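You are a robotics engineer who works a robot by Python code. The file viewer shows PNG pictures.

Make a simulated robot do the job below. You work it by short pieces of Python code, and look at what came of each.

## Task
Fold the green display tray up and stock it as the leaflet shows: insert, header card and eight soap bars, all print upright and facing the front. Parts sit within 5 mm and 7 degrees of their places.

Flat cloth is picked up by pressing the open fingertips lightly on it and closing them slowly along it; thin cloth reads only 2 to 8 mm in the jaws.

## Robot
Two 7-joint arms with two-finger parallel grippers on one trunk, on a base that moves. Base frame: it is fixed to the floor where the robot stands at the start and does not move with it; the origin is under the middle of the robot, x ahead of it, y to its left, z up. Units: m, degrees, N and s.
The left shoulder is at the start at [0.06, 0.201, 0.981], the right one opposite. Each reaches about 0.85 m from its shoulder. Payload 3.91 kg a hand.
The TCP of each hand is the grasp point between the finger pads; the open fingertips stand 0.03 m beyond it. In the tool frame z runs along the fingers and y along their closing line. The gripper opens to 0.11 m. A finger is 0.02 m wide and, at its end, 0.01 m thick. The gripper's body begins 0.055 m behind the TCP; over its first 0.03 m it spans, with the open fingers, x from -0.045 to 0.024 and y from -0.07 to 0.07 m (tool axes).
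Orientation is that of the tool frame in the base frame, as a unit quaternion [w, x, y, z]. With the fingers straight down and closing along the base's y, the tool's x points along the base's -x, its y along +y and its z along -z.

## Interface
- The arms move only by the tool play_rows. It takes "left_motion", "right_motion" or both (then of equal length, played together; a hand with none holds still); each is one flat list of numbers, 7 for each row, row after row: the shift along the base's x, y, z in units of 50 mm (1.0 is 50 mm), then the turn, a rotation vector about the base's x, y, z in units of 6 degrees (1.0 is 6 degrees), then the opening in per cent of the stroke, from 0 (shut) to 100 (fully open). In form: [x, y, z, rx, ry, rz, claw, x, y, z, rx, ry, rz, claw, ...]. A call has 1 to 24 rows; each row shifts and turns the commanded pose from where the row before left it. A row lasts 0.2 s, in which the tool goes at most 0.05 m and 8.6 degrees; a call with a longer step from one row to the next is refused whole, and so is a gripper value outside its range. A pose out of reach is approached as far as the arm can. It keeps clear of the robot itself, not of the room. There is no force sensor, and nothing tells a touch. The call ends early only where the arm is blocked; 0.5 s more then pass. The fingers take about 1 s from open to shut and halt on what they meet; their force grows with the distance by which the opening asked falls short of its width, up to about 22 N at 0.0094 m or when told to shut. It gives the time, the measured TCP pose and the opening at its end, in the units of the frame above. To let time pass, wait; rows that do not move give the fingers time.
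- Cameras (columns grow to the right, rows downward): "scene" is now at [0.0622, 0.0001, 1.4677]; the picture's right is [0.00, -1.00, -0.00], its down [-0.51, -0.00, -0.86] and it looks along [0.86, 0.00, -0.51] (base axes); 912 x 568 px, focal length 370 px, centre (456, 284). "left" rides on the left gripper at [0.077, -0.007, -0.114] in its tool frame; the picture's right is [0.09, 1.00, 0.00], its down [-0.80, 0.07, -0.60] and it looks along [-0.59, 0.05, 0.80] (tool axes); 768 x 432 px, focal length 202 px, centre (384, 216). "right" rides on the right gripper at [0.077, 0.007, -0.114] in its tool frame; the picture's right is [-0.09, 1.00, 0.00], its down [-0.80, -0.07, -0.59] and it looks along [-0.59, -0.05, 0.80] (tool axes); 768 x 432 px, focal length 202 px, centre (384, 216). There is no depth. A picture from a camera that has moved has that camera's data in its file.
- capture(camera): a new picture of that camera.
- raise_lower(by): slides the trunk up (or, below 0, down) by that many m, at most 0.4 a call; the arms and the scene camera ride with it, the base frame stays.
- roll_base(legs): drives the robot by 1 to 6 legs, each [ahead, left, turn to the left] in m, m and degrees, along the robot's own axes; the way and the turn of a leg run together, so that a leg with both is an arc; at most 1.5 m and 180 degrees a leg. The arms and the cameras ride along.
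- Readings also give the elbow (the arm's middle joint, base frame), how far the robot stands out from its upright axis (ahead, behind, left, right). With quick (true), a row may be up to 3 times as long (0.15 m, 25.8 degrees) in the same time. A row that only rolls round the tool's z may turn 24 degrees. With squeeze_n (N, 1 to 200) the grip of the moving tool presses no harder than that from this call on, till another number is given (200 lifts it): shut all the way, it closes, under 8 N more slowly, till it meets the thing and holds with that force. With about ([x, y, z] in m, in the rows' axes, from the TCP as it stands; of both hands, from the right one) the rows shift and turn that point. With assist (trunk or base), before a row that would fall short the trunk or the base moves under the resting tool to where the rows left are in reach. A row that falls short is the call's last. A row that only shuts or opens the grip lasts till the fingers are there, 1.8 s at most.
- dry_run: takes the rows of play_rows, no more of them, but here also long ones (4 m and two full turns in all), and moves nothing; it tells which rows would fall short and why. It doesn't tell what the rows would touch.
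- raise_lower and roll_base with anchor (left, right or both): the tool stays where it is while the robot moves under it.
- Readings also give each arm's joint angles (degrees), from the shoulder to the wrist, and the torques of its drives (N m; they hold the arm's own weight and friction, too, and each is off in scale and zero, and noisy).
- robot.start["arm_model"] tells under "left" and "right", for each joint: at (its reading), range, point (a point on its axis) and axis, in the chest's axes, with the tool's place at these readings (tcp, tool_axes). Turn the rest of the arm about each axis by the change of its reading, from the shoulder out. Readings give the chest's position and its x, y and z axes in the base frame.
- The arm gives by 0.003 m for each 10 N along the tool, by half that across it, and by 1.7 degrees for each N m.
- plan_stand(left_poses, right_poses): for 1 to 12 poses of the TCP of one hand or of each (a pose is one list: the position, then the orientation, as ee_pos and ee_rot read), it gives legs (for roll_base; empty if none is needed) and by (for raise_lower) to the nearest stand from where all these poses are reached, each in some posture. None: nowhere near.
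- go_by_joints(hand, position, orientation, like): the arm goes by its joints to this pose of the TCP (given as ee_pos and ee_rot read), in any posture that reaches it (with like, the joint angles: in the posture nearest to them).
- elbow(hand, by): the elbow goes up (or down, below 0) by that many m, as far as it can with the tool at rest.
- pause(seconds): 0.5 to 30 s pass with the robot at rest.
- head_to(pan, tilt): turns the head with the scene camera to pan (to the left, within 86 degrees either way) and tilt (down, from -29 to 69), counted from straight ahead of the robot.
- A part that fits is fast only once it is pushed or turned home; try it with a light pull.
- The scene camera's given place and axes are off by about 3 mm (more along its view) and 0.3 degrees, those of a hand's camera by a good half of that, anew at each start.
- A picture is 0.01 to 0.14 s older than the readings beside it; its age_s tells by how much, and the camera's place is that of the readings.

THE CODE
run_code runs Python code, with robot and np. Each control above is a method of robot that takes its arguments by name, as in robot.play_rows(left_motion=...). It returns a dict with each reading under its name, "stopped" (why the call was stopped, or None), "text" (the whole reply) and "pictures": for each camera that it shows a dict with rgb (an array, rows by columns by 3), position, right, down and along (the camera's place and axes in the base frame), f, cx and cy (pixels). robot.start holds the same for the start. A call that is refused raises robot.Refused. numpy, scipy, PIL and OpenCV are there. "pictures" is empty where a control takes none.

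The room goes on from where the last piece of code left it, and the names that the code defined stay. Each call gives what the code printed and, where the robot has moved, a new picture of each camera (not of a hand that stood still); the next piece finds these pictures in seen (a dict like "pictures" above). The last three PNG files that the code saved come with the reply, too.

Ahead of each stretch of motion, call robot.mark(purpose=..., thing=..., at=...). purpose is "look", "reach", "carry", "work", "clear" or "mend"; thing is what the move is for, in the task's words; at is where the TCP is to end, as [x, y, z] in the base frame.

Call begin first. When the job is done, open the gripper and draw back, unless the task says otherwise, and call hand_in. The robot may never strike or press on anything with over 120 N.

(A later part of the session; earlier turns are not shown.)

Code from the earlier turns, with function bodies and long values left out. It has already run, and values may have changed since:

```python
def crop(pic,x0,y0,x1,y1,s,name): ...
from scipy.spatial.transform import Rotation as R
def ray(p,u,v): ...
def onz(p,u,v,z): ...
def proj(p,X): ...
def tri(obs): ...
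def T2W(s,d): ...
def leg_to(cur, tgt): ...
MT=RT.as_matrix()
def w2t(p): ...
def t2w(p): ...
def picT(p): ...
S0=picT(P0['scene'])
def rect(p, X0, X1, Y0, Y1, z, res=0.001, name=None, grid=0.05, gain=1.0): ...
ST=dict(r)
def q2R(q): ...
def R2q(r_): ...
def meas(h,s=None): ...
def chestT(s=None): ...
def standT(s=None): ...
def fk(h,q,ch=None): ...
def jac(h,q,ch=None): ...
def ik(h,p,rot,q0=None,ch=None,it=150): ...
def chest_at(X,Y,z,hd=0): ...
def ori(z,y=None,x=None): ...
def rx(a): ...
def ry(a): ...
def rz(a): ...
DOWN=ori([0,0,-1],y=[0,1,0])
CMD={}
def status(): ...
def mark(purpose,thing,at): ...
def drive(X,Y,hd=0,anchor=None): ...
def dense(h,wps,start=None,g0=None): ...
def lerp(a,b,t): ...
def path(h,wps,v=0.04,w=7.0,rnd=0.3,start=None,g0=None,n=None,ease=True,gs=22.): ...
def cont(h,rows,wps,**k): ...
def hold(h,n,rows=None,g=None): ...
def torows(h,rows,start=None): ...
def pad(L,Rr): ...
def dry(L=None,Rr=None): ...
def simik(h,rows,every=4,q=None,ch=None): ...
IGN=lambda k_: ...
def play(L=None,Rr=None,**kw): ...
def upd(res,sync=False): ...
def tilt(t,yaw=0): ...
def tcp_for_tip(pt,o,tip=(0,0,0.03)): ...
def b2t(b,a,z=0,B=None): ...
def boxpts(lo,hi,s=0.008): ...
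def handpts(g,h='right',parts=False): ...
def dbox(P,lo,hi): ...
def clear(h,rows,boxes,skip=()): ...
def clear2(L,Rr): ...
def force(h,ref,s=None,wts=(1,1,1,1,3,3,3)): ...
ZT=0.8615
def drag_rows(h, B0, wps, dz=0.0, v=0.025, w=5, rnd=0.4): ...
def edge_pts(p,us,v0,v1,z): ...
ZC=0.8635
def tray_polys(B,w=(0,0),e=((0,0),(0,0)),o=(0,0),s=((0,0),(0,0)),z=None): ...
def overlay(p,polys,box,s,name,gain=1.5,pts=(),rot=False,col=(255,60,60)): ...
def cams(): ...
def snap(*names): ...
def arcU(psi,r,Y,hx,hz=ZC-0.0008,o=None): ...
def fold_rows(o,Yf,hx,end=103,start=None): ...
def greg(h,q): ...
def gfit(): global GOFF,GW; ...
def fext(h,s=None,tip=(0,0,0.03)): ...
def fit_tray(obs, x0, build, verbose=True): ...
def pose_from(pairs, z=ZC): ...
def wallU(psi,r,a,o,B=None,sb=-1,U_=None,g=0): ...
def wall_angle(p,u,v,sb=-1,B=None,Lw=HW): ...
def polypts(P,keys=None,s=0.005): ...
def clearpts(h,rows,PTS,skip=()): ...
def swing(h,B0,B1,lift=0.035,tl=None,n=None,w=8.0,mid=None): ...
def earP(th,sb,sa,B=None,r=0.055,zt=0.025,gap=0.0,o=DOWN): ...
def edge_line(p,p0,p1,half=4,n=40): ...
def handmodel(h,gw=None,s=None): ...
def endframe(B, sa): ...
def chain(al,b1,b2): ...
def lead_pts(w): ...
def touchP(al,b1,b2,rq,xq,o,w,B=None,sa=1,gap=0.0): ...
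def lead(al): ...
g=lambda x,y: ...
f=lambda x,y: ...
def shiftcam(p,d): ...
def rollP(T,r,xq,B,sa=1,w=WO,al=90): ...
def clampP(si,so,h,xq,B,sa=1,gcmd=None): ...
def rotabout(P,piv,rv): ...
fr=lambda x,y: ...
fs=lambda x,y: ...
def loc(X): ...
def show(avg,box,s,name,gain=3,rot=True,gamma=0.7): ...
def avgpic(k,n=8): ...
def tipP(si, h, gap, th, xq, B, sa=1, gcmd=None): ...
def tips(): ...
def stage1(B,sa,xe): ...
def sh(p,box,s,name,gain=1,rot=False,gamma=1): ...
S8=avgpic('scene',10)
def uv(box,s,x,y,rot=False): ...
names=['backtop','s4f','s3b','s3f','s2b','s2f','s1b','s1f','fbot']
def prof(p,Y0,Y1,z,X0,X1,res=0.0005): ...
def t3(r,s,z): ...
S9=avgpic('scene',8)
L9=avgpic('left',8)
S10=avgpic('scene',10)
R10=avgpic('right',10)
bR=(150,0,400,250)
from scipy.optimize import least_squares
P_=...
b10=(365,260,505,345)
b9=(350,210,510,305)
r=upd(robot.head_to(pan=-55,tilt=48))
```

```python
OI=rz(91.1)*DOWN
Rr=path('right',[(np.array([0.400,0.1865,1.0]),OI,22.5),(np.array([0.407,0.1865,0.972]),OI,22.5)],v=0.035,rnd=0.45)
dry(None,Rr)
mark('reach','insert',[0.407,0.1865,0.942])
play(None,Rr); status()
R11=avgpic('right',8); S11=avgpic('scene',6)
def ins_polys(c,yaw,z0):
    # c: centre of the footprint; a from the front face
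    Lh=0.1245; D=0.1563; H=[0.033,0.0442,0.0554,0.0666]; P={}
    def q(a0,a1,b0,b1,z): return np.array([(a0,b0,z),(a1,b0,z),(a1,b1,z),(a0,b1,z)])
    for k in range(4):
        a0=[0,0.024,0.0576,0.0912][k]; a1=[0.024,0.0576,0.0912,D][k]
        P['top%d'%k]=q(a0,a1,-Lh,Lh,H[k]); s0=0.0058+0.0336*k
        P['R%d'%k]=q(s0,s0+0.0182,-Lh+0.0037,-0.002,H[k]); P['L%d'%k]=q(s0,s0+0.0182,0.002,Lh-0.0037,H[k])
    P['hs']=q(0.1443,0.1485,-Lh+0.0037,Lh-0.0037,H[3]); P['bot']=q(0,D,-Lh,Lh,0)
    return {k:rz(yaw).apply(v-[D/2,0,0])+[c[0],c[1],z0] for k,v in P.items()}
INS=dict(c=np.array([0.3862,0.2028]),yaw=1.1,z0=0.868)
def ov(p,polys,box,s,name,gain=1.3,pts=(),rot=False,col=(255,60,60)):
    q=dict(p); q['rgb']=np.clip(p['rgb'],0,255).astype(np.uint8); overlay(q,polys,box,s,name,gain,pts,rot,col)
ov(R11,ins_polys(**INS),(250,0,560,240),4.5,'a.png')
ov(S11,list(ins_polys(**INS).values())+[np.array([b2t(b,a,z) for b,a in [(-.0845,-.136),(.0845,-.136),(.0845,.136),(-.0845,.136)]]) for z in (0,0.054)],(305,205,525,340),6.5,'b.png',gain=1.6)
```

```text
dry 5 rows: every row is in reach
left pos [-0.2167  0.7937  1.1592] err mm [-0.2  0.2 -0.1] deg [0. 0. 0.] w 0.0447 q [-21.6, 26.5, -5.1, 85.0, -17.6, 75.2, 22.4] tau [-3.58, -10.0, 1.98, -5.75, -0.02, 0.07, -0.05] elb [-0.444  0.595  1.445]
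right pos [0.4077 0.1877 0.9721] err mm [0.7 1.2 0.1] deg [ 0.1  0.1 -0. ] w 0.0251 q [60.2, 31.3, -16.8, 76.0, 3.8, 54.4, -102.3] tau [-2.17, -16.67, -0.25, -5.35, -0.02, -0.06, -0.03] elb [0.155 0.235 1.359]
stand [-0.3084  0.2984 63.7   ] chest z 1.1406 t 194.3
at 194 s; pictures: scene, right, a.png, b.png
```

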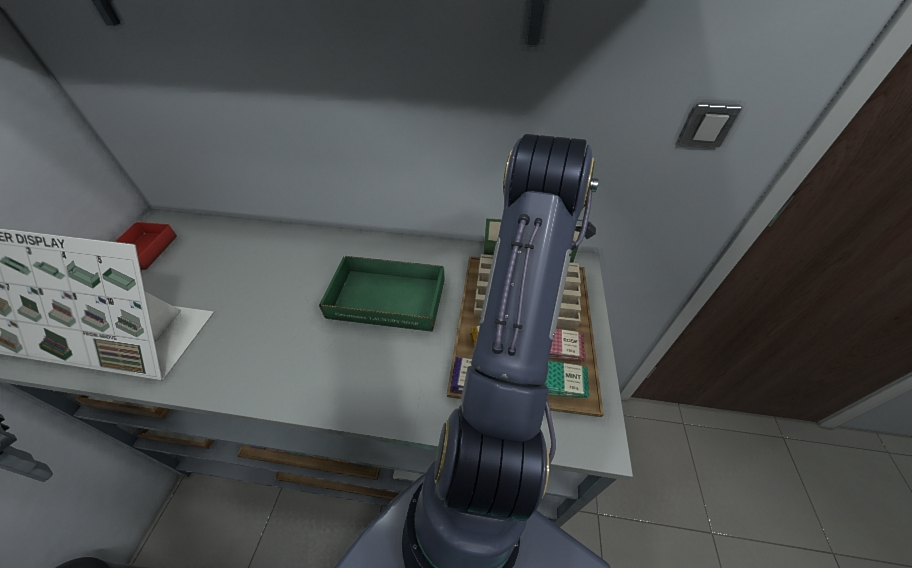

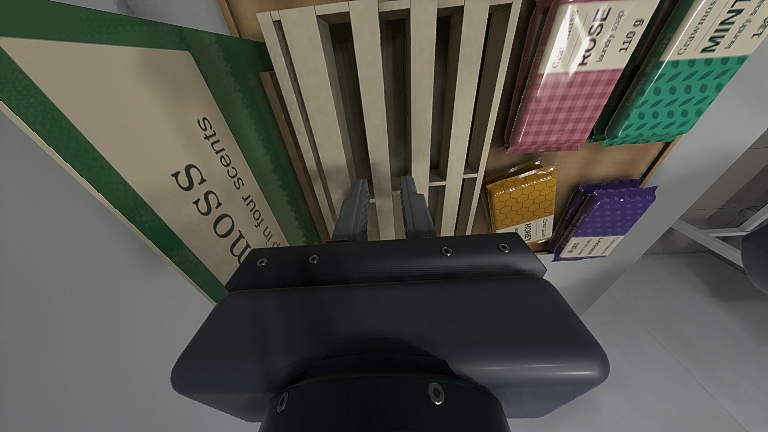

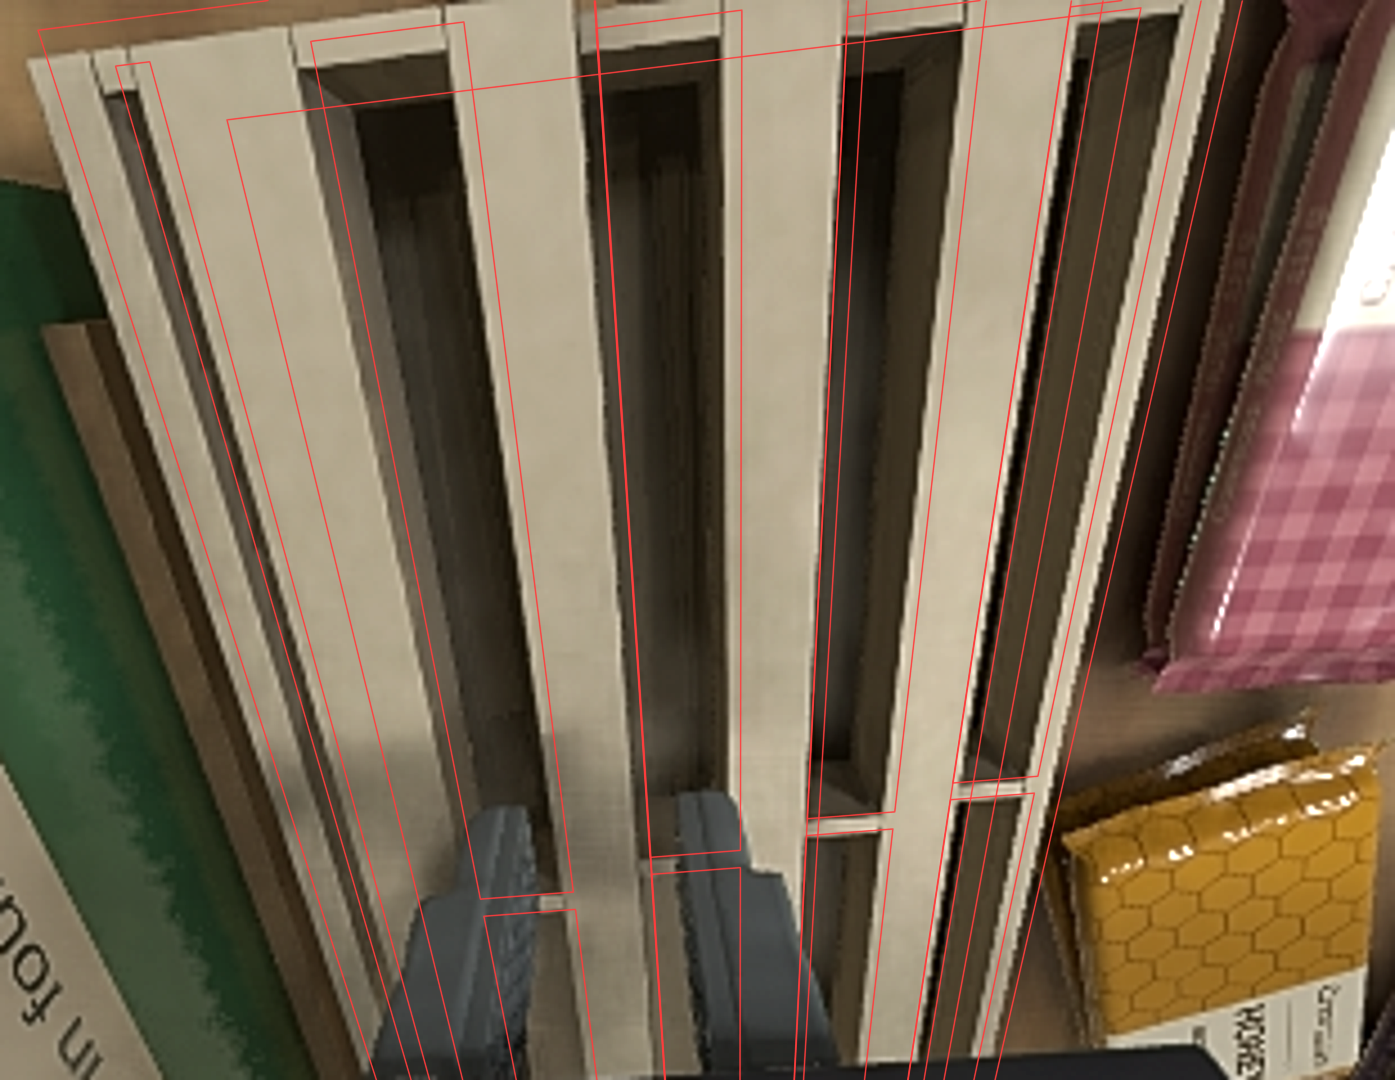

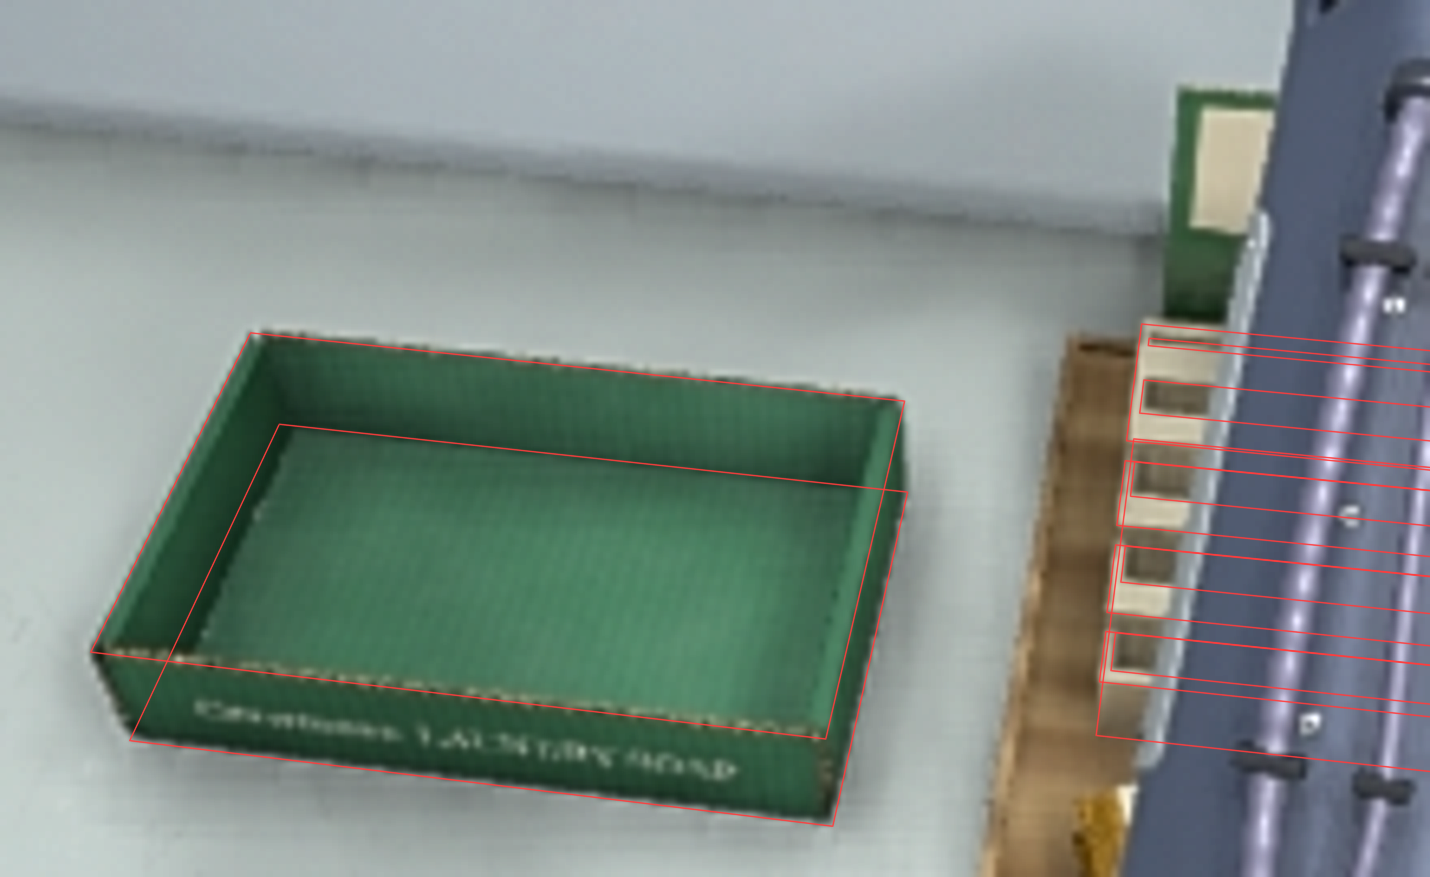

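```python
def totool(p,h=None,pose=None):
    P,O=pose or meas(h); q=dict(p); Ri=O.inv()
    q['position']=Ri.apply(p['position']-P)
    for k in ('right','down','along'): q[k]=Ri.apply(np.array(p[k]))
    return q
def fromtool(q,P,O):
    p=dict(q); p['position']=O.apply(q['position'])+P
    for k in ('right','down','along'): p[k]=O.apply(np.array(q[k]))
    return p
T11=totool(R11,'right'); print({k:np.round(T11[k],4) for k in ('position','right','down','along')})
b=(250,0,560,240)
for x,y in [(483,808),(527,808),(679,793),(728,790)]: print(onz(T11,*uv(b,4.5,x,y),0.03).round(4))
def onplane(p,u,v,P0,n):
    o,d=ray(p,u,v); return o+d*((np.array(P0)-o)@np.array(n))/(d@np.array(n))
for u,v in [(261.5,262),(314,259),(446.5,251.3),(504,247.7)]: print('screw',onplane(T11,u,v,[0.024,0,0],[1,0,0]).round(4))
def samp(img,U):
    U=U.astype(np.float32)-0.5; sh_=U.shape[:-1]; U=U.reshape(-1,1,2)
    from scipy.ndimage import map_coordinates
    return map_coordinates(img,[U[:,0,1],U[:,0,0]],order=1,mode='nearest').reshape(sh_)
def fit_edges(pic,segs,x0,tf,ok=None,searches=(6,3,1.5),step=0.004,gmin=6,gray=None,prior=None,verbose=True):
    """segs: (P0,P1,dir to bright side) in model frame; tf(x,P)->world"""
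    img=np.asarray(pic['rgb'],float).mean(2) if gray is None else gray
    PP=[];TT=[];BB=[];ID=[]
    for i,(a,b_,d) in enumerate(segs):
        a=np.array(a,float);b_=np.array(b_,float); n=max(2,int(np.linalg.norm(b_-a)/step))
        for t in (np.arange(n)+.5)/n: PP.append(a+(b_-a)*t);TT.append((b_-a)/np.linalg.norm(b_-a));BB.append(d);ID.append(i)
    PP,TT,BB,ID=np.array(PP),np.array(TT),np.array(BB,float),np.array(ID); x=np.array(x0,float)
    for S in searches:
        U=proj(pic,tf(x,PP)); t=proj(pic,tf(x,PP+1e-3*TT))-U; t/=np.linalg.norm(t,axis=1)[:,None]
        nn=np.c_[-t[:,1],t[:,0]]; nn*=np.sign(((proj(pic,tf(x,PP+1e-3*BB))-U)*nn).sum(1))[:,None]
        good=(U[:,0]>3)&(U[:,0]<img.shape[1]-3)&(U[:,1]>1.5)&(U[:,1]<img.shape[0]-3)
        if ok is not None: good&=ok(U,tf(x,PP))
        s=np.arange(-S-1,S+1.01,0.25)
        G=U[:,None,None]+s[None,:,None,None]*nn[:,None,None]+np.array([-1,0,1.])[None,None,:,None]*t[:,None,None]
        I=samp(img,G).mean(2); g=I[:,4:]-I[:,:-4]; sc=s[2:-2]
        j=g.argmax(1); gm=g.max(1); off=np.zeros(len(j))
        for k in range(len(j)):
            lo,hi=max(0,j[k]-4),min(len(sc),j[k]+5); w=np.clip(g[k,lo:hi]-0.4*gm[k],0,None); off[k]=(w*sc[lo:hi]).sum()/max(w.sum(),1e-9)
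        good&=(gm>gmin)&(j>0)&(j<len(sc)-1); E=U+off[:,None]*nn
        def res(x):
            r=((proj(pic,tf(x,PP[good]))-E[good])*nn[good]).sum(1)
            return r if prior is None else np.r_[r,prior(x)]
        x=least_squares(res,x,loss='soft_l1',f_scale=0.3,x_scale='jac').x
    r=res(x)[:good.sum()]
    if verbose: print('n',good.sum(),'rms px',round(float(np.sqrt(np.mean(r**2))),2),'per seg',{int(i):round(float(np.median(r[ID[good]==i])),2) for i in np.unique(ID[good])})
    return x
IH=[0.033,0.0442,0.0554,0.0666]; ID_=0.1563; IL=0.1245
def ins_segs(rows=(0,1,2,3),header=True,front=True,back=True):
    S=[]; o=ID_/2
    for k in rows:
        s0=0.0058+0.0336*k-o; z=IH[k]; a0=[0,0.024,0.0576,0.0912][k]-o
        if k>0 or front: S.append(((a0,-0.118,z),(a0,0.118,z),(1,0,0)))
        for b0,b1 in ((-0.117,-0.006),(0.006,0.117)):
            S.append(((s0,b0,z),(s0,b1,z),(-1,0,0)))
            if k==3: S.append(((s0+0.0182,b0,z),(s0+0.0182,b1,z),(1,0,0)))
        for b_,d in ((-IL+0.0037,-1),(-0.002,1),(0.002,-1),(IL-0.0037,1)): S.append(((s0+0.003,b_,z),(s0+0.015,b_,z),(0,d,0)))
    if header:
        S+=[((0.1443-o,-0.118,IH[3]),(0.1443-o,0.118,IH[3]),(-1,0,0)),((0.1485-o,-0.118,IH[3]),(0.1485-o,0.118,IH[3]),(1,0,0))]
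    if back: S.append(((o,-0.118,IH[3]),(o,0.118,IH[3]),(-1,0,0)))
    return S
def tf4(x,P): return rz(x[3]).apply(P)+x[:3]
def tf6(x,P): return R.from_euler('xyz',[x[4],x[5],x[3]],degrees=True).apply(P)+x[:3]
def okhand(U,W): return (U[:,1]<172)|((U[:,1]<228)&((U[:,0]<325)|(U[:,0]>440)))
for pic in (R11,R10):
    print(fit_edges(pic,ins_segs(),[0.388,0.205,0.868,1.1],tf4,okhand).round(4))
    print(fit_edges(pic,ins_segs(),[0.388,0.205,0.868,1.1,0,0],tf6,okhand).round(4))
```

```text
{'position': array([ 0.0779,  0.0067, -0.1137]), 'right': array([-0.0874,  0.9962,  0.0016]), 'down': array([-0.802 , -0.0693, -0.5932]), 'along': array([-0.5909, -0.0531,  0.805 ])}
[ 0.0094 -0.0204  0.03  ]
[ 0.0087 -0.0128  0.03  ]
[0.0093 0.0136 0.03  ]
[0.0091 0.0219 0.03  ]
screw [ 0.024  -0.0436 -0.0636]
screw [ 0.024  -0.0237 -0.0637]
screw [ 0.024   0.024  -0.0637]
screw [ 0.024   0.0437 -0.0636]
n 375 rms px 0.27 per seg {0: 0.09, 1: -0.17, 2: -0.18, 3: -0.11, 4: 1.02, 5: -1.17, 7: -0.31, 8: -0.03, 9: -0.03, 10: -0.15, 14: -0.38, 15: -0.14, 17: 0.11, 21: -0.11, 22: -0.34, 23: 0.18, 26: 0.31, 30: -0.32, 31: -0.31, 32: 0.11}
[0.3886 0.2049 0.868  1.143 ]
n 375 rms px 0.27 per seg {0: 0.08, 1: -0.16, 2: -0.18, 3: -0.1, 4: 1.02, 5: -1.17, 7: -0.3, 8: -0.02, 9: -0.04, 10: -0.14, 14: -0.37, 15: -0.15, 17: 0.1, 21: -0.09, 22: -0.36, 23: 0.18, 26: 0.29, 30: -0.32, 31: -0.32, 32: 0.13}
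[ 0.3886  0.2048  0.8679  1.1419 -0.0133  0.0285]
n 491 rms px 0.23 per seg {0: 0.08, 1: -0.02, 2: 0.0, 3: 0.29, 4: 0.4, 5: -0.28, 7: -0.17, 8: 0.01, 9: -0.25, 10: 0.58, 11: 0.46, 12: -0.71, 14: -0.1, 15: -0.08, 16: -0.09, 17: 0.52, 18: 0.51, 19: -0.7, 21: 0.06, 22: -0.23, 23: 0.15, 24: -0.16, 25: 0.17, 26: 0.53, 27: 0.74, 28: -0.87, 30: -0.05, 31: -0.18, 32: 0.36}
[0.3865 0.2049 0.8681 1.1543]
n 491 rms px 0.21 per seg {0: 0.22, 1: -0.17, 2: -0.06, 3: 0.18, 4: 0.2, 5: -0.1, 7: -0.16, 8: 0.03, 9: -0.23, 10: 0.46, 11: 0.33, 12: -0.58, 14: -0.2, 15: -0.0, 16: -0.01, 17: 0.43, 18: 0.46, 19: -0.65, 21: -0.06, 22: -0.15, 23: 0.13, 24: -0.12, 25: 0.17, 26: 0.47, 27: 0.77, 28: -0.91, 30: -0.13, 31: -0.09, 32: 0.22}
[ 0.3868  0.205   0.8679  1.194   0.0807 -0.3713]
at 194 s; pictures: none, as the robot has not moved
```

```python
for h in ('right','left'):
    r=robot.capture(camera=h); 
    print([k for k in r if 'ee_pos' in k], r.get(h+'_ee_pos'), ST[h+'_ee_pos'])
    q=totool(picT(r['pictures'][h]),h); print(h,{k:np.round(q[k],4).tolist() for k in ('position','right','down','along')}, r['pictures'][h].keys())
for h in ('left','right'):
    s=robot.start; P=w2t(s[h+'_ee_pos']); w_=s[h+'_ee_rot']; O=R.from_matrix(MT.T)*R.from_quat([*w_[1:],w_[0]])
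    q=totool(picT(s['pictures'][h]),pose=(P,O)); print('start',h,{k:np.round(q[k],4).tolist() for k in ('position','right','down','along')})
```

```text
[] None [0.7928, -0.2487, 0.9721]
right {'position': [0.0779, 0.0067, -0.1137], 'right': [-0.0874, 0.9962, 0.0016], 'down': [-0.802, -0.0693, -0.5932], 'along': [-0.5909, -0.0531, 0.805]} dict_keys(['position', 'right', 'down', 'along', 'f', 'cx', 'cy', 'age_s', 'rgb'])
[] None [1.1207, 0.5572, 1.1592]
left {'position': [0.0771, -0.0072, -0.1147], 'right': [0.0873, 0.9961, 0.0016], 'down': [-0.8018, 0.0711, -0.5933], 'along': [-0.5912, 0.0506, 0.8049]} dict_keys(['position', 'right', 'down', 'along', 'f', 'cx', 'cy', 'age_s', 'rgb'])
start left {'position': [0.0792, -0.0069, -0.1145], 'right': [0.0886, 0.996, -0.0008], 'down': [-0.8008, 0.0708, -0.5948], 'along': [-0.5924, 0.0533, 0.8039]}
start right {'position': [0.0769, 0.007, -0.1154], 'right': [-0.0878, 0.9962, -0.0002], 'down': [-0.8016, -0.0708, -0.5936], 'along': [-0.5913, -0.0518, 0.8048]}
at 194 s; pictures: none, as the robot has not moved
```

```python
MOUNT={}
for h,s in (('right',1),('left',-1)):
    al=np.array([-0.5914,-s*0.052,0.8047]); al/=np.linalg.norm(al); ri=np.array([-s*0.088,0.9961,0.0]); ri-=al*(ri@al); ri/=np.linalg.norm(ri)
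    MOUNT[h]=dict(position=np.array([0.077,s*0.007,-0.114]),right=ri,down=np.cross(al,ri),along=al)
def toolpic(h,pic): q=dict(pic); q.update(MOUNT[h]); return q
def cmdpic(h,pic,pose=None): return fromtool(toolpic(h,pic),*(pose or CMD[h]))
print(MOUNT['right'])
GI=np.array([0.409,0.1862,0.941])
Rr=path('right',[(np.array([0.409,0.1862,0.964]),OI,22.5),(GI,OI,22.5)],v=0.013,rnd=0.3)
play(None,Rr); status(); print(fext('right'))
play(None,hold('right',1,g=0)); status(); print(fext('right'))
R12=avgpic('right',8)
x=fit_edges(cmdpic('right',R12),ins_segs(),[0.388,0.205,0.868,1.1,0,0],tf6,okhand); print(x.round(4))
```

```text
{'position': array([ 0.077,  0.007, -0.114]), 'right': array([-0.0879,  0.9961, -0.0002]), 'down': array([-0.8016, -0.0708, -0.5937]), 'along': array([-0.5914, -0.052 ,  0.8047])}
left pos [-0.2164  0.7937  1.1592] err mm [-0.   0.2 -0.1] deg [0. 0. 0.] w 0.0447 q [-21.6, 26.5, -5.1, 85.0, -17.6, 75.2, 22.4] tau [-3.41, -10.41, 1.98, -5.67, 0.02, 0.04, -0.04] elb [-0.444  0.595  1.445]
right pos [0.4089 0.1858 0.9413] err mm [-0.1 -0.4  0.3] deg [ 0.1 -0.  -0. ] w 0.0251 q [61.3, 34.8, -16.2, 75.9, 4.6, 51.0, -102.9] tau [-2.09, -17.02, -0.45, -4.93, -0.05, -0.09, -0.04] elb [0.169 0.235 1.344]
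stand [-0.3084  0.2984 63.7   ] chest z 1.1406 t 195.6
[-0.2 -0.  -0.8]
left pos [-0.2164  0.7936  1.1592] err mm [ 0.1  0.2 -0.1] deg [0. 0. 0.] w 0.0447 q [-21.6, 26.5, -5.1, 85.0, -17.6, 75.2, 22.4] tau [-3.39, -10.05, 2.03, -5.82, 0.0, 0.02, -0.04] elb [-0.444  0.595  1.445]
right pos [0.4092 0.186  0.9412] err mm [ 0.2 -0.2  0.2] deg [ 0.  0. -0.] w 0.0149 q [61.3, 34.9, -16.2, 75.8, 4.5, 51.1, -102.8] tau [-2.31, -16.74, -0.54, -5.46, -0.03, 0.16, 0.0] elb [0.169 0.235 1.344]
stand [-0.3084  0.2984 63.7   ] chest z 1.1406 t 196.3
[ 0.4 -0.3 -1.2]
n 334 rms px 0.33 per seg {0: 0.05, 1: -0.21, 2: -0.2, 4: -0.14, 5: 0.0, 7: -0.46, 8: -0.07, 9: -0.11, 11: 0.02, 12: -0.12, 14: -0.46, 15: -0.25, 21: -0.16, 22: -0.48, 23: 0.21, 30: -0.35, 31: -0.36, 32: 0.13}
[ 0.3873  0.2037  0.8674  1.0943 -0.0138  0.2263]
at 196 s; pictures: scene, right
```

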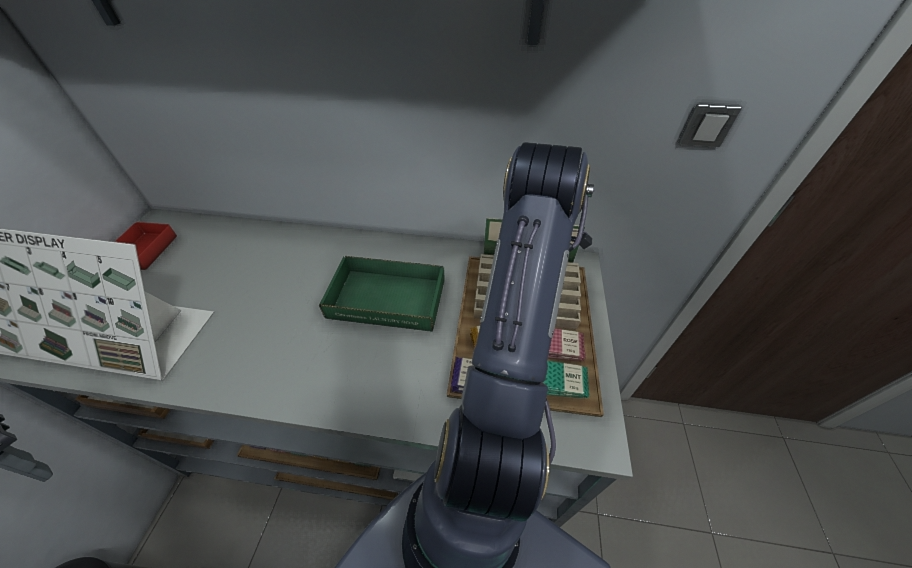

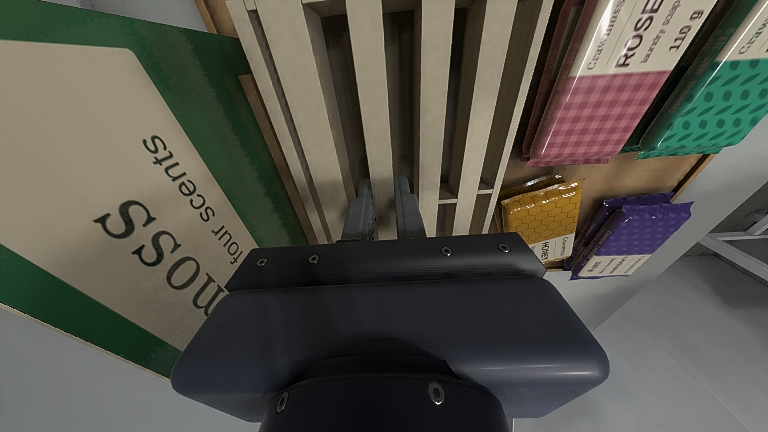

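```python
OT=rz(90.45)*DOWN; PI=np.array([0.3599,0.5373,0.9365])
Rr=path('right',[(np.array([0.406,0.188,1.012]),OI,0),(np.array([0.362,0.532,1.018]),OT,0),(PI+[0,0,0.060],OT,0)],v=0.032,rnd=0.4)
print([r[0].round(3).tolist() for r in Rr]); dry(None,Rr)
mark('carry','insert',PI)
play(None,Rr); status(); print(fext('right'))
R13=avgpic('right',8); S13=avgpic('scene',8)
x=fit_edges(cmdpic('right',R13),ins_segs(),[0.3385,0.555,0.9235,0.45,0,0],tf6,okhand); print(x.round(4))
TR=[np.array([b2t(b,a,z) for b,a in [(-.0845,-.136),(.0845,-.136),(.0845,.136),(-.0845,.136)]]) for z in (0,0.054)]
ov(S13,list(ins_polys(x[:2],x[3],x[2]).values())+TR,(305,205,465,340),8,'b.png',gain=1.6)
```

```text
[[0.408, 0.187, 0.956], [0.407, 0.188, 0.987], [0.404, 0.204, 1.01], [0.4, 0.234, 1.013], [0.396, 0.264, 1.013], [0.392, 0.294, 1.014], [0.389, 0.324, 1.014], [0.385, 0.355, 1.015], [0.381, 0.385, 1.015], [0.377, 0.415, 1.016], [0.373, 0.446, 1.016], [0.369, 0.476, 1.017], [0.365, 0.506, 1.018], [0.361, 0.533, 1.011], [0.36, 0.537, 0.996]]
dry 15 rows: every row is in reach
Traceback (most recent call last):
  File "code97", line 4, in <module>
    mark('carry','insert',PI)
    ~~~~^^^^^^^^^^^^^^^^^^^^^
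  File "code9", line 15, in mark
    def mark(purpose,thing,at): robot.mark(purpose=purpose,thing=thing,at=[float(x) for x in t2w(at)])
                                                                                             ~~~^^^^
  File "code5", line 4, in t2w
    def t2w(p): return np.array(p)@MT.T+OT
                       ~~~~~~~~~~~~~~~~^~~
TypeError: unsupported operand type(s) for +: 'float' and 'scipy.spatial.transform._rotation.Rotation'
at 196 s; pictures: scene
```

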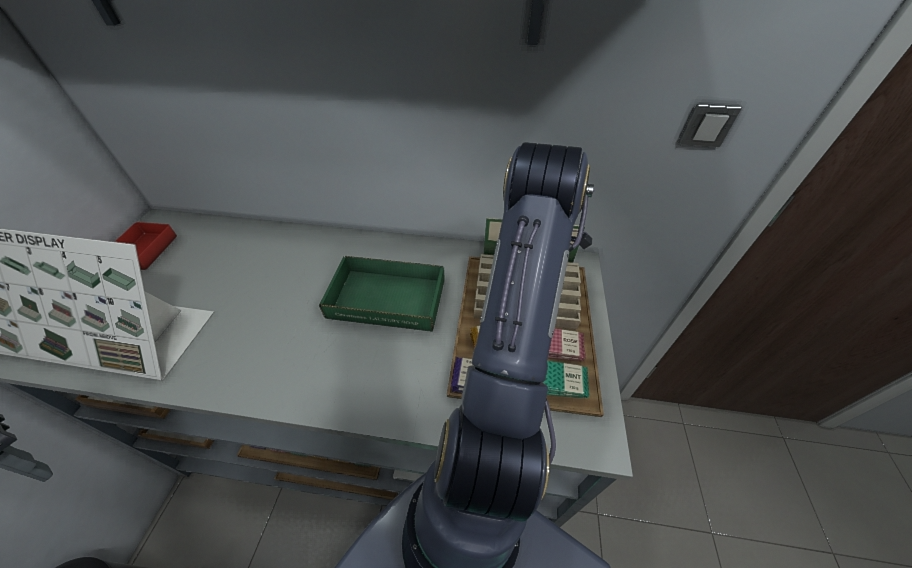

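```python
OT=np.array([0.466,0.059,0.0]); print(meas('right')[0].round(4), meas('left')[0].round(4))
import types
used={}
for k,v in list(globals().items()):
    if isinstance(v,types.FunctionType) and v.__code__.co_filename.startswith('code'):
        def names(c):
            s=set(c.co_names)
            for cc in c.co_consts:
                if isinstance(cc,types.CodeType): s|=names(cc)
            return s
        for nme in names(v.__code__):
            if nme in globals() and not isinstance(globals()[nme],(types.FunctionType,types.ModuleType,type)): used.setdefault(nme,[]).append(k)
print({k:(type(globals()[k]).__name__,v[:3]) for k,v in used.items()})
```

```text
[0.4092 0.186  0.9412] [-0.2164  0.7936  1.1592]
{'TA': ('float64', ['T2W']), 'C0': ('ndarray', ['T2W']), 'MT': ('ndarray', ['w2t', 't2w', 'picT']), 'OT': ('ndarray', ['w2t', 't2w']), 'RT': ('Rotation', ['meas']), 'ST': ('dict', ['meas', 'chestT', 'standT']), 'AM': ('dict', ['fk', 'ik']), 'LOG': ('list', ['upd']), 'CMD': ('dict', ['status', 'dense', 'hold']), 'robot': ('Robot', ['mark', 'drive', 'play']), 'GRIP': ('dict', ['dense', 'hold', 'play']), 'DOWN': ('Rotation', ['tilt']), 'BL': ('dict', ['b2t', 'wall_angle', 'earP']), 'ZT': ('float', ['b2t', 'endframe']), 'HB': ('float', ['tray_polys', 'wallU', 'wall_angle']), 'HW': ('float', ['tray_polys']), 'IW': ('float', ['tray_polys', 'touchP']), 'ZC': ('float', ['tray_polys', 'wall_angle']), 'SP': ('float', ['tray_polys', 'chain']), 'EAR': ('float', ['tray_polys']), 'HA': ('float', ['tray_polys']), 'OW': ('float', ['tray_polys', 'chain']), 'seen': ('dict', ['cams']), 'o_f': ('Rotation', ['arcU']), 'U': ('ndarray', ['arcU', 'fold_rows', 'wallU']), 'CH0': ('tuple', ['greg']), 'GW': ('ndarray', ['gfit', 'fext']), 'FREE': ('list', ['gfit']), 'x': ('ndarray',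 ['fit_tray', 'fit_edges']), 'EB': ('float', ['earP']), 'EA': ('float', ['earP']), 'EC': ('float', ['endframe']), 'ZM': ('float', ['endframe']), 'WO': ('float', ['stage1']), 'es': ('ndarray', ['loc']), 'ex': ('ndarray', ['loc']), 'O': ('Rotation', ['loc']), 'b0': ('tuple', ['t3']), 'S0': ('dict', ['t3']), 'R8': ('dict', ['t3']), 'S8': ('dict', ['t3']), 'bR': ('tuple', ['t3']), 'bS': ('tuple', ['t3']), 'IH': ('list', ['ins_segs']), 'ID_': ('float', ['ins_segs']), 'IL': ('float', ['ins_segs']), 'MOUNT': ('dict', ['toolpic'])}
at 196 s; pictures: none, as the robot has not moved
```

```python
OTR=rz(90.45)*DOWN
Rr=path('right',[(np.array([0.406,0.188,1.012]),OI,0),(np.array([0.362,0.532,1.018]),OTR,0),(PI+[0,0,0.060],OTR,0)],v=0.032,rnd=0.4)
mark('carry','insert',PI)
play(None,Rr); status(); print(fext('right'))
R13=avgpic('right',8); S13=avgpic('scene',8)
x=fit_edges(cmdpic('right',R13),ins_segs(),[0.3385,0.555,0.9235,0.45,0,0],tf6,okhand); print(x.round(4))
TR=[np.array([b2t(b,a,z) for b,a in [(-.0845,-.136),(.0845,-.136),(.0845,.136),(-.0845,.136)]]) for z in (0,0.054)]
ov(S13,list(ins_polys(x[:2],x[3],x[2]).values())+TR,(305,205,465,340),8,'b.png',gain=1.6)
```

```text
left pos [-0.2165  0.7936  1.1593] err mm [-0.1  0.1  0. ] deg [0. 0. 0.] w 0.0447 q [-21.7, 26.3, -5.1, 85.2, -17.7, 75.2, 22.5] tau [-3.46, -10.15, 1.95, -5.79, -0.07, 0.02, -0.03] elb [-0.445  0.588  1.444]
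right pos [0.3607 0.5382 0.9963] err mm [ 0.8  0.9 -0.2] deg [0.4 0.  0.1] w 0.0149 q [20.9, 40.5, -14.9, 69.3, -8.0, 60.6, -55.2] tau [-4.67, -16.46, 1.03, -6.22, 0.07, -0.05, -0.07] elb [0.133 0.377 1.356]
stand [-0.3084  0.2984 63.7   ] chest z 1.1412 t 199.8
[-0.3 -0.3 -1.4]
n 298 rms px 0.33 per seg {0: -0.01, 1: -0.2, 2: -0.15, 4: -0.11, 5: -0.0, 7: -0.33, 8: -0.13, 9: -0.1, 11: 0.0, 12: -0.09, 14: -0.4, 15: -0.21, 21: -0.12, 22: -0.43, 23: 0.13, 30: -0.19, 31: -0.5, 32: -0.13}
[0.3384 0.5551 0.9228 0.418  0.0597 0.3222]
at 200 s; pictures: scene, right, b.png
```

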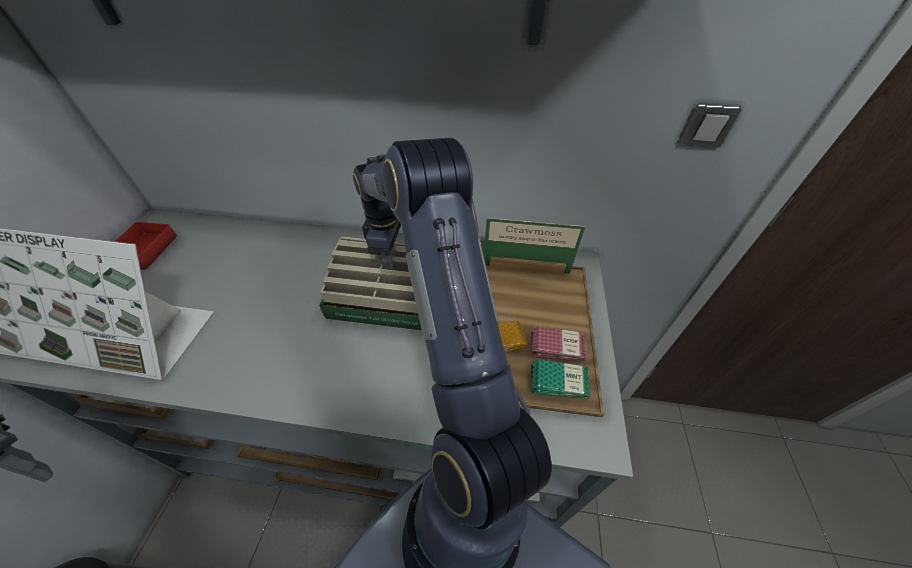

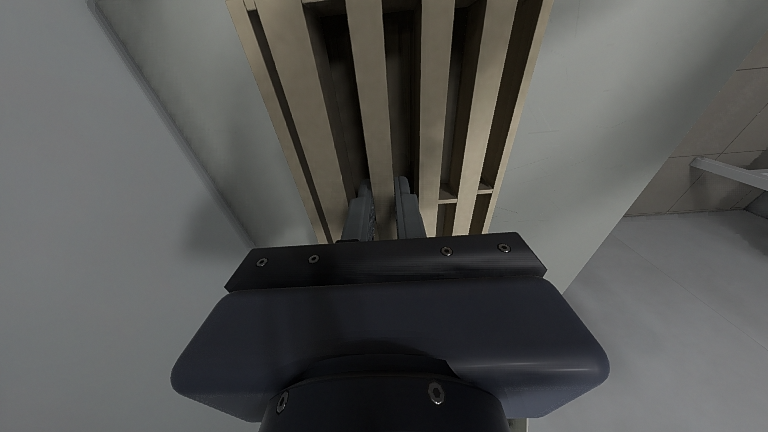

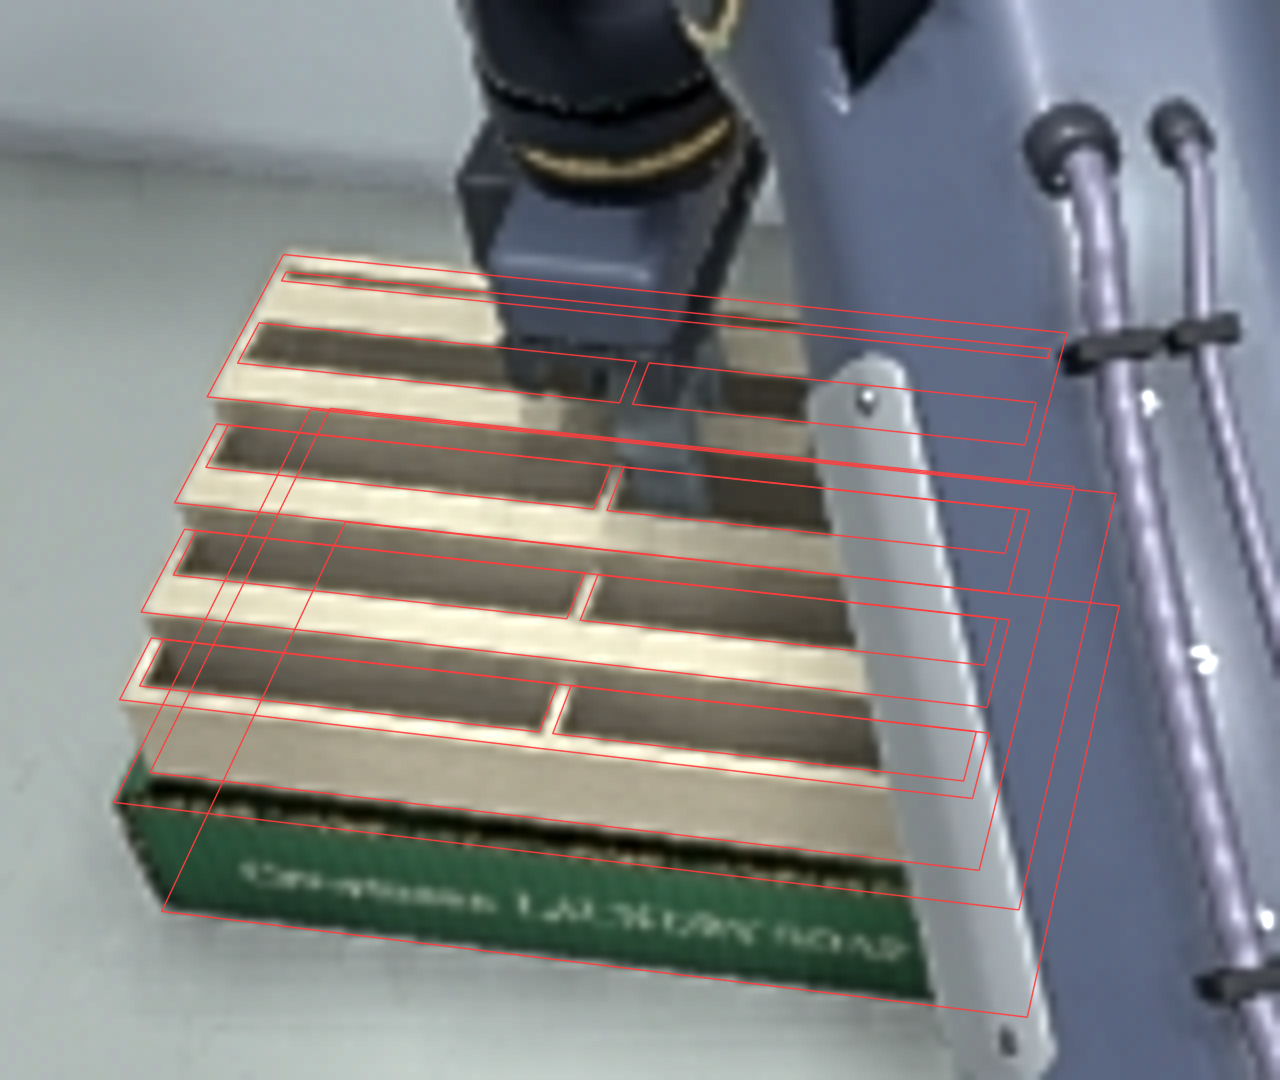

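```python
PI=np.array([0.3599,0.5366,0.9365])
Rr=[(PI+[0,0,z],OTR,0) for z in (0.056,0.050,0.043)]
play(None,Rr); f=fext('right'); print(f,(meas('right')[0]-CMD['right'][0]).round(4))
if f[2]<1.5:
    play(None,[(PI+[0,0,z],OTR,0) for z in (0.036,0.025,0.014,0.006,0.001,-0.001)])
status(); print(fext('right'))
R14=avgpic('right',8); S14=avgpic('scene',8)
x=fit_edges(cmdpic('right',R14),ins_segs(),[0.3385,0.555,0.8635,0.45,0,0],tf6,okhand); print(x.round(4))
ov(S14,list(ins_polys(x[:2],x[3],x[2]).values())+TR,(305,215,465,340),8,'b.png',gain=1.6)
sh(S13,(475,210,600,290),11,'a.png',gain=1.5)
```

```text
[-0.1 -0.4 -0.8] [ 0.0002 -0.0015  0.0001]
left pos [-0.2165  0.7938  1.1592] err mm [-0.1  0.4 -0.1] deg [0. 0. 0.] w 0.0447 q [-21.7, 26.3, -5.1, 85.1, -17.7, 75.2, 22.5] tau [-3.5, -10.08, 2.08, -5.92, -0.03, 0.05, -0.03] elb [-0.443  0.592  1.444]
right pos [0.3592 0.5372 0.9353] err mm [-0.7  0.6 -0.2] deg [0.2 0.1 0.1] w 0.0149 q [23.3, 46.0, -14.5, 70.5, -7.7, 53.5, -55.4] tau [-5.7, -16.33, 0.27, -5.61, -0.06, -0.12, 0.03] elb [0.152 0.39  1.33 ]
stand [-0.3084  0.2984 63.7   ] chest z 1.1412 t 203.0
[-0.5 -0.5 -0.2]
n 320 rms px 0.34 per seg {0: 0.01, 1: -0.24, 2: -0.21, 4: -0.11, 5: -0.02, 7: -0.43, 8: -0.16, 9: -0.06, 11: -0.01, 12: -0.09, 14: -0.41, 15: -0.31, 21: -0.17, 22: -0.42, 23: 0.12, 30: -0.17, 31: -0.52, 32: -0.04}
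[0.3384 0.5544 0.8618 0.425  0.0163 0.3334]
at 203 s; pictures: scene, right, b.png, a.png
```

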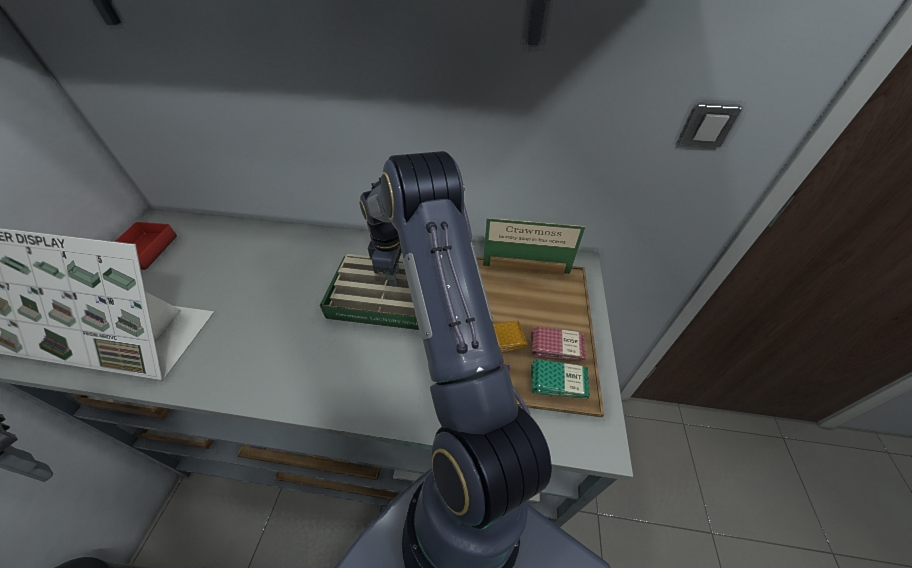

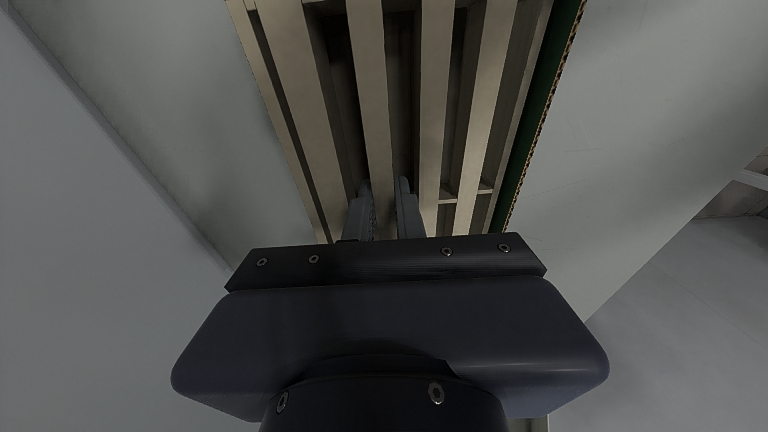

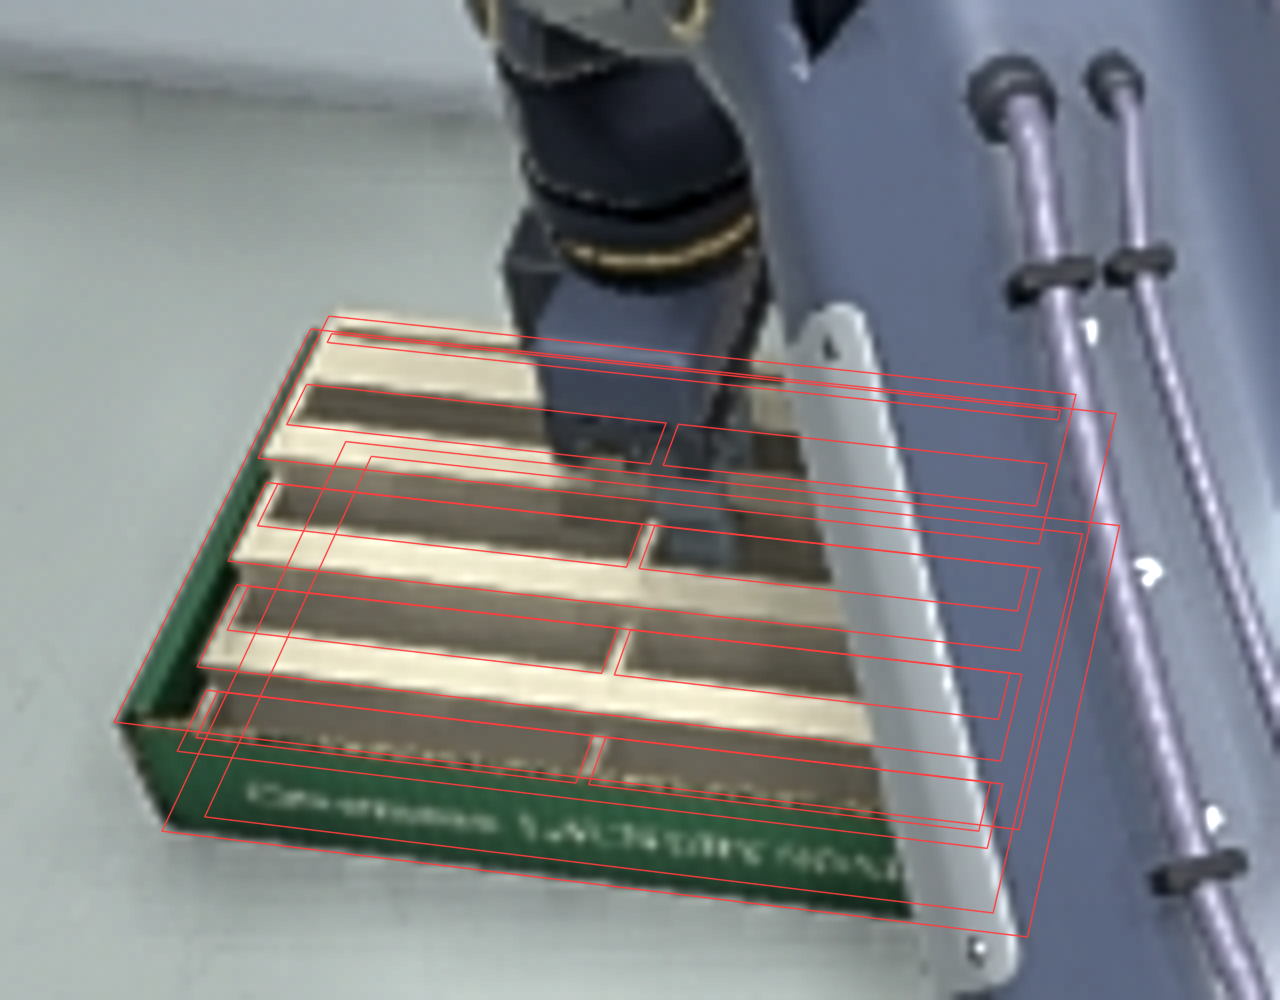

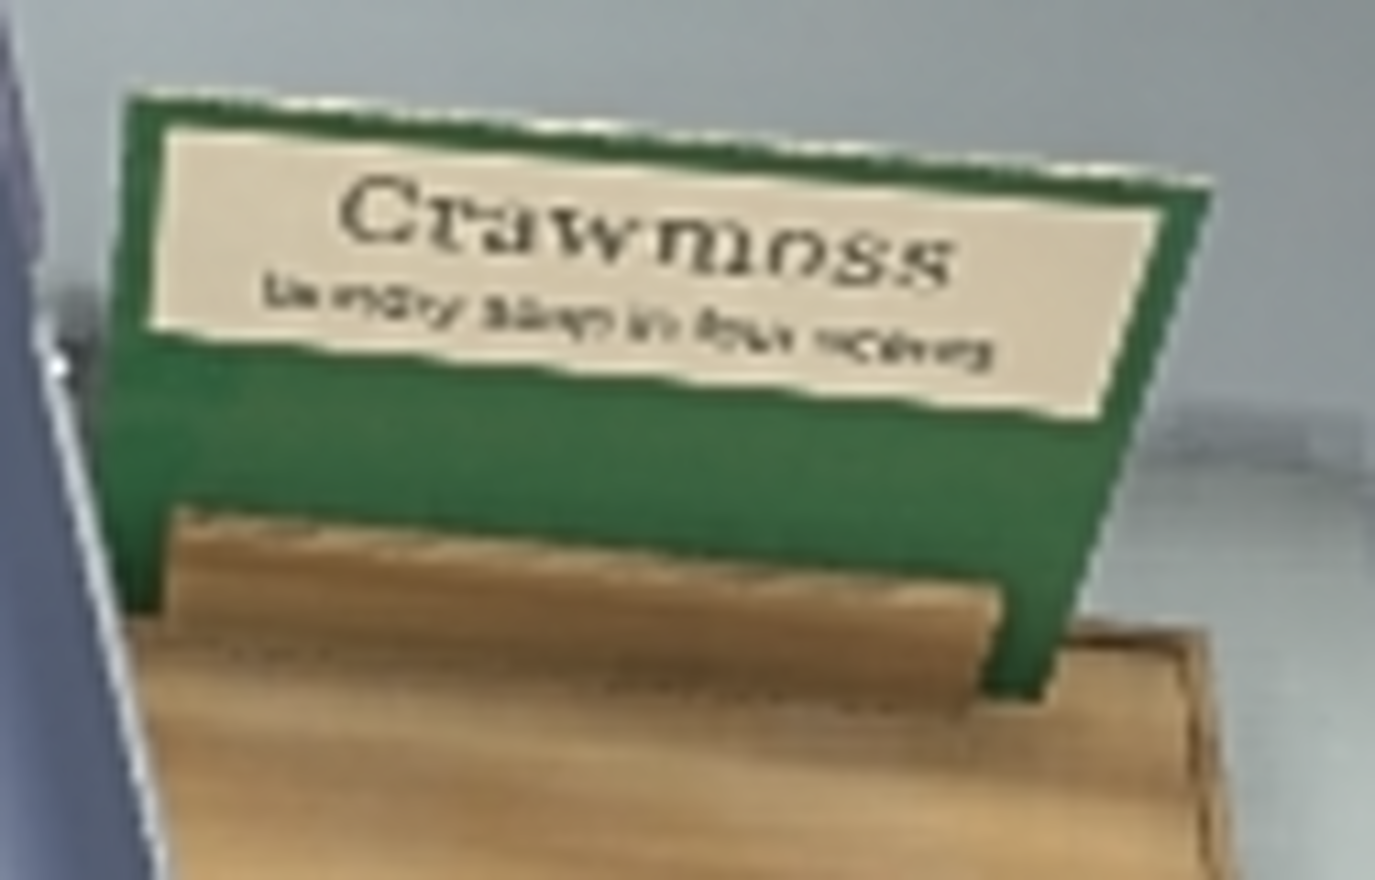

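```python
play(None,[(PI+[0,0,-0.004],OTR,0)]); status(); print(fext('right'))
b13=(475,210,600,290); bS=(500,145,690,285)
print('TL',tri([(S13,*uv(b13,11,126,93)),(S0,470+722/8,245+72/8),(S8,*uv(bS,7.5,288,97))]))
print('TR',tri([(S13,*uv(b13,11,1215,190)),(S8,*uv(bS,7.5,1117,91))]))
print('BR',onz(S13,*uv(b13,11,1045,702),0.869),'holder top R',onplane(S13,*uv(b13,11,1002,590),[0.493,0,0],[1,0,0]),'holder bot R',onz(S13,*uv(b13,11,970,720),0.869))
sh(R10,(0,20,260,320),4,'a.png',gain=1.6)
sh(R11,(0,0,300,340),3.5,'b.png',gain=1.6)
sh(L9,(0,290,200,400),7,'c.png',gain=1.4,rot=True)
```

```text
left pos [-0.2156  0.7916  1.1594] err mm [ 0.9 -1.9  0.1] deg [-0.  -0.1 -0. ] w 0.0447 q [-21.7, 26.4, -5.1, 85.1, -17.7, 75.1, 22.5] tau [-3.09, -9.5, 1.86, -5.81, 0.01, -0.1, -0.05] elb [-0.446  0.592  1.444]
right pos [0.3592 0.5374 0.9349] err mm [-0.7  0.8  2.4] deg [0.1 0.1 0.1] w 0.0149 q [23.4, 46.3, -14.5, 70.3, -7.7, 53.5, -55.4] tau [-4.07, -13.72, 0.08, -4.25, -0.11, -0.13, -0.01] elb [0.153 0.388 1.328]
stand [-0.3084  0.2984 63.8   ] chest z 1.1402 t 203.5
[-0.9 -0.1  5.6]
TL (array([0.491 , 0.3233, 1.0309]), [array([-0. ,  0.2]), array([ 0.2, -0.2]), array([0. , 0.1])])
TR (array([0.4936, 0.0852, 1.0312]), [array([0. , 0.1]), array([-0. , -0.1])])
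BR [0.4938 0.0849 0.869 ] holder top R [0.493  0.1035 0.9061] holder bot R [0.4847 0.1035 0.869 ]
at 203 s; pictures: scene, a.png, b.png, c.png
```

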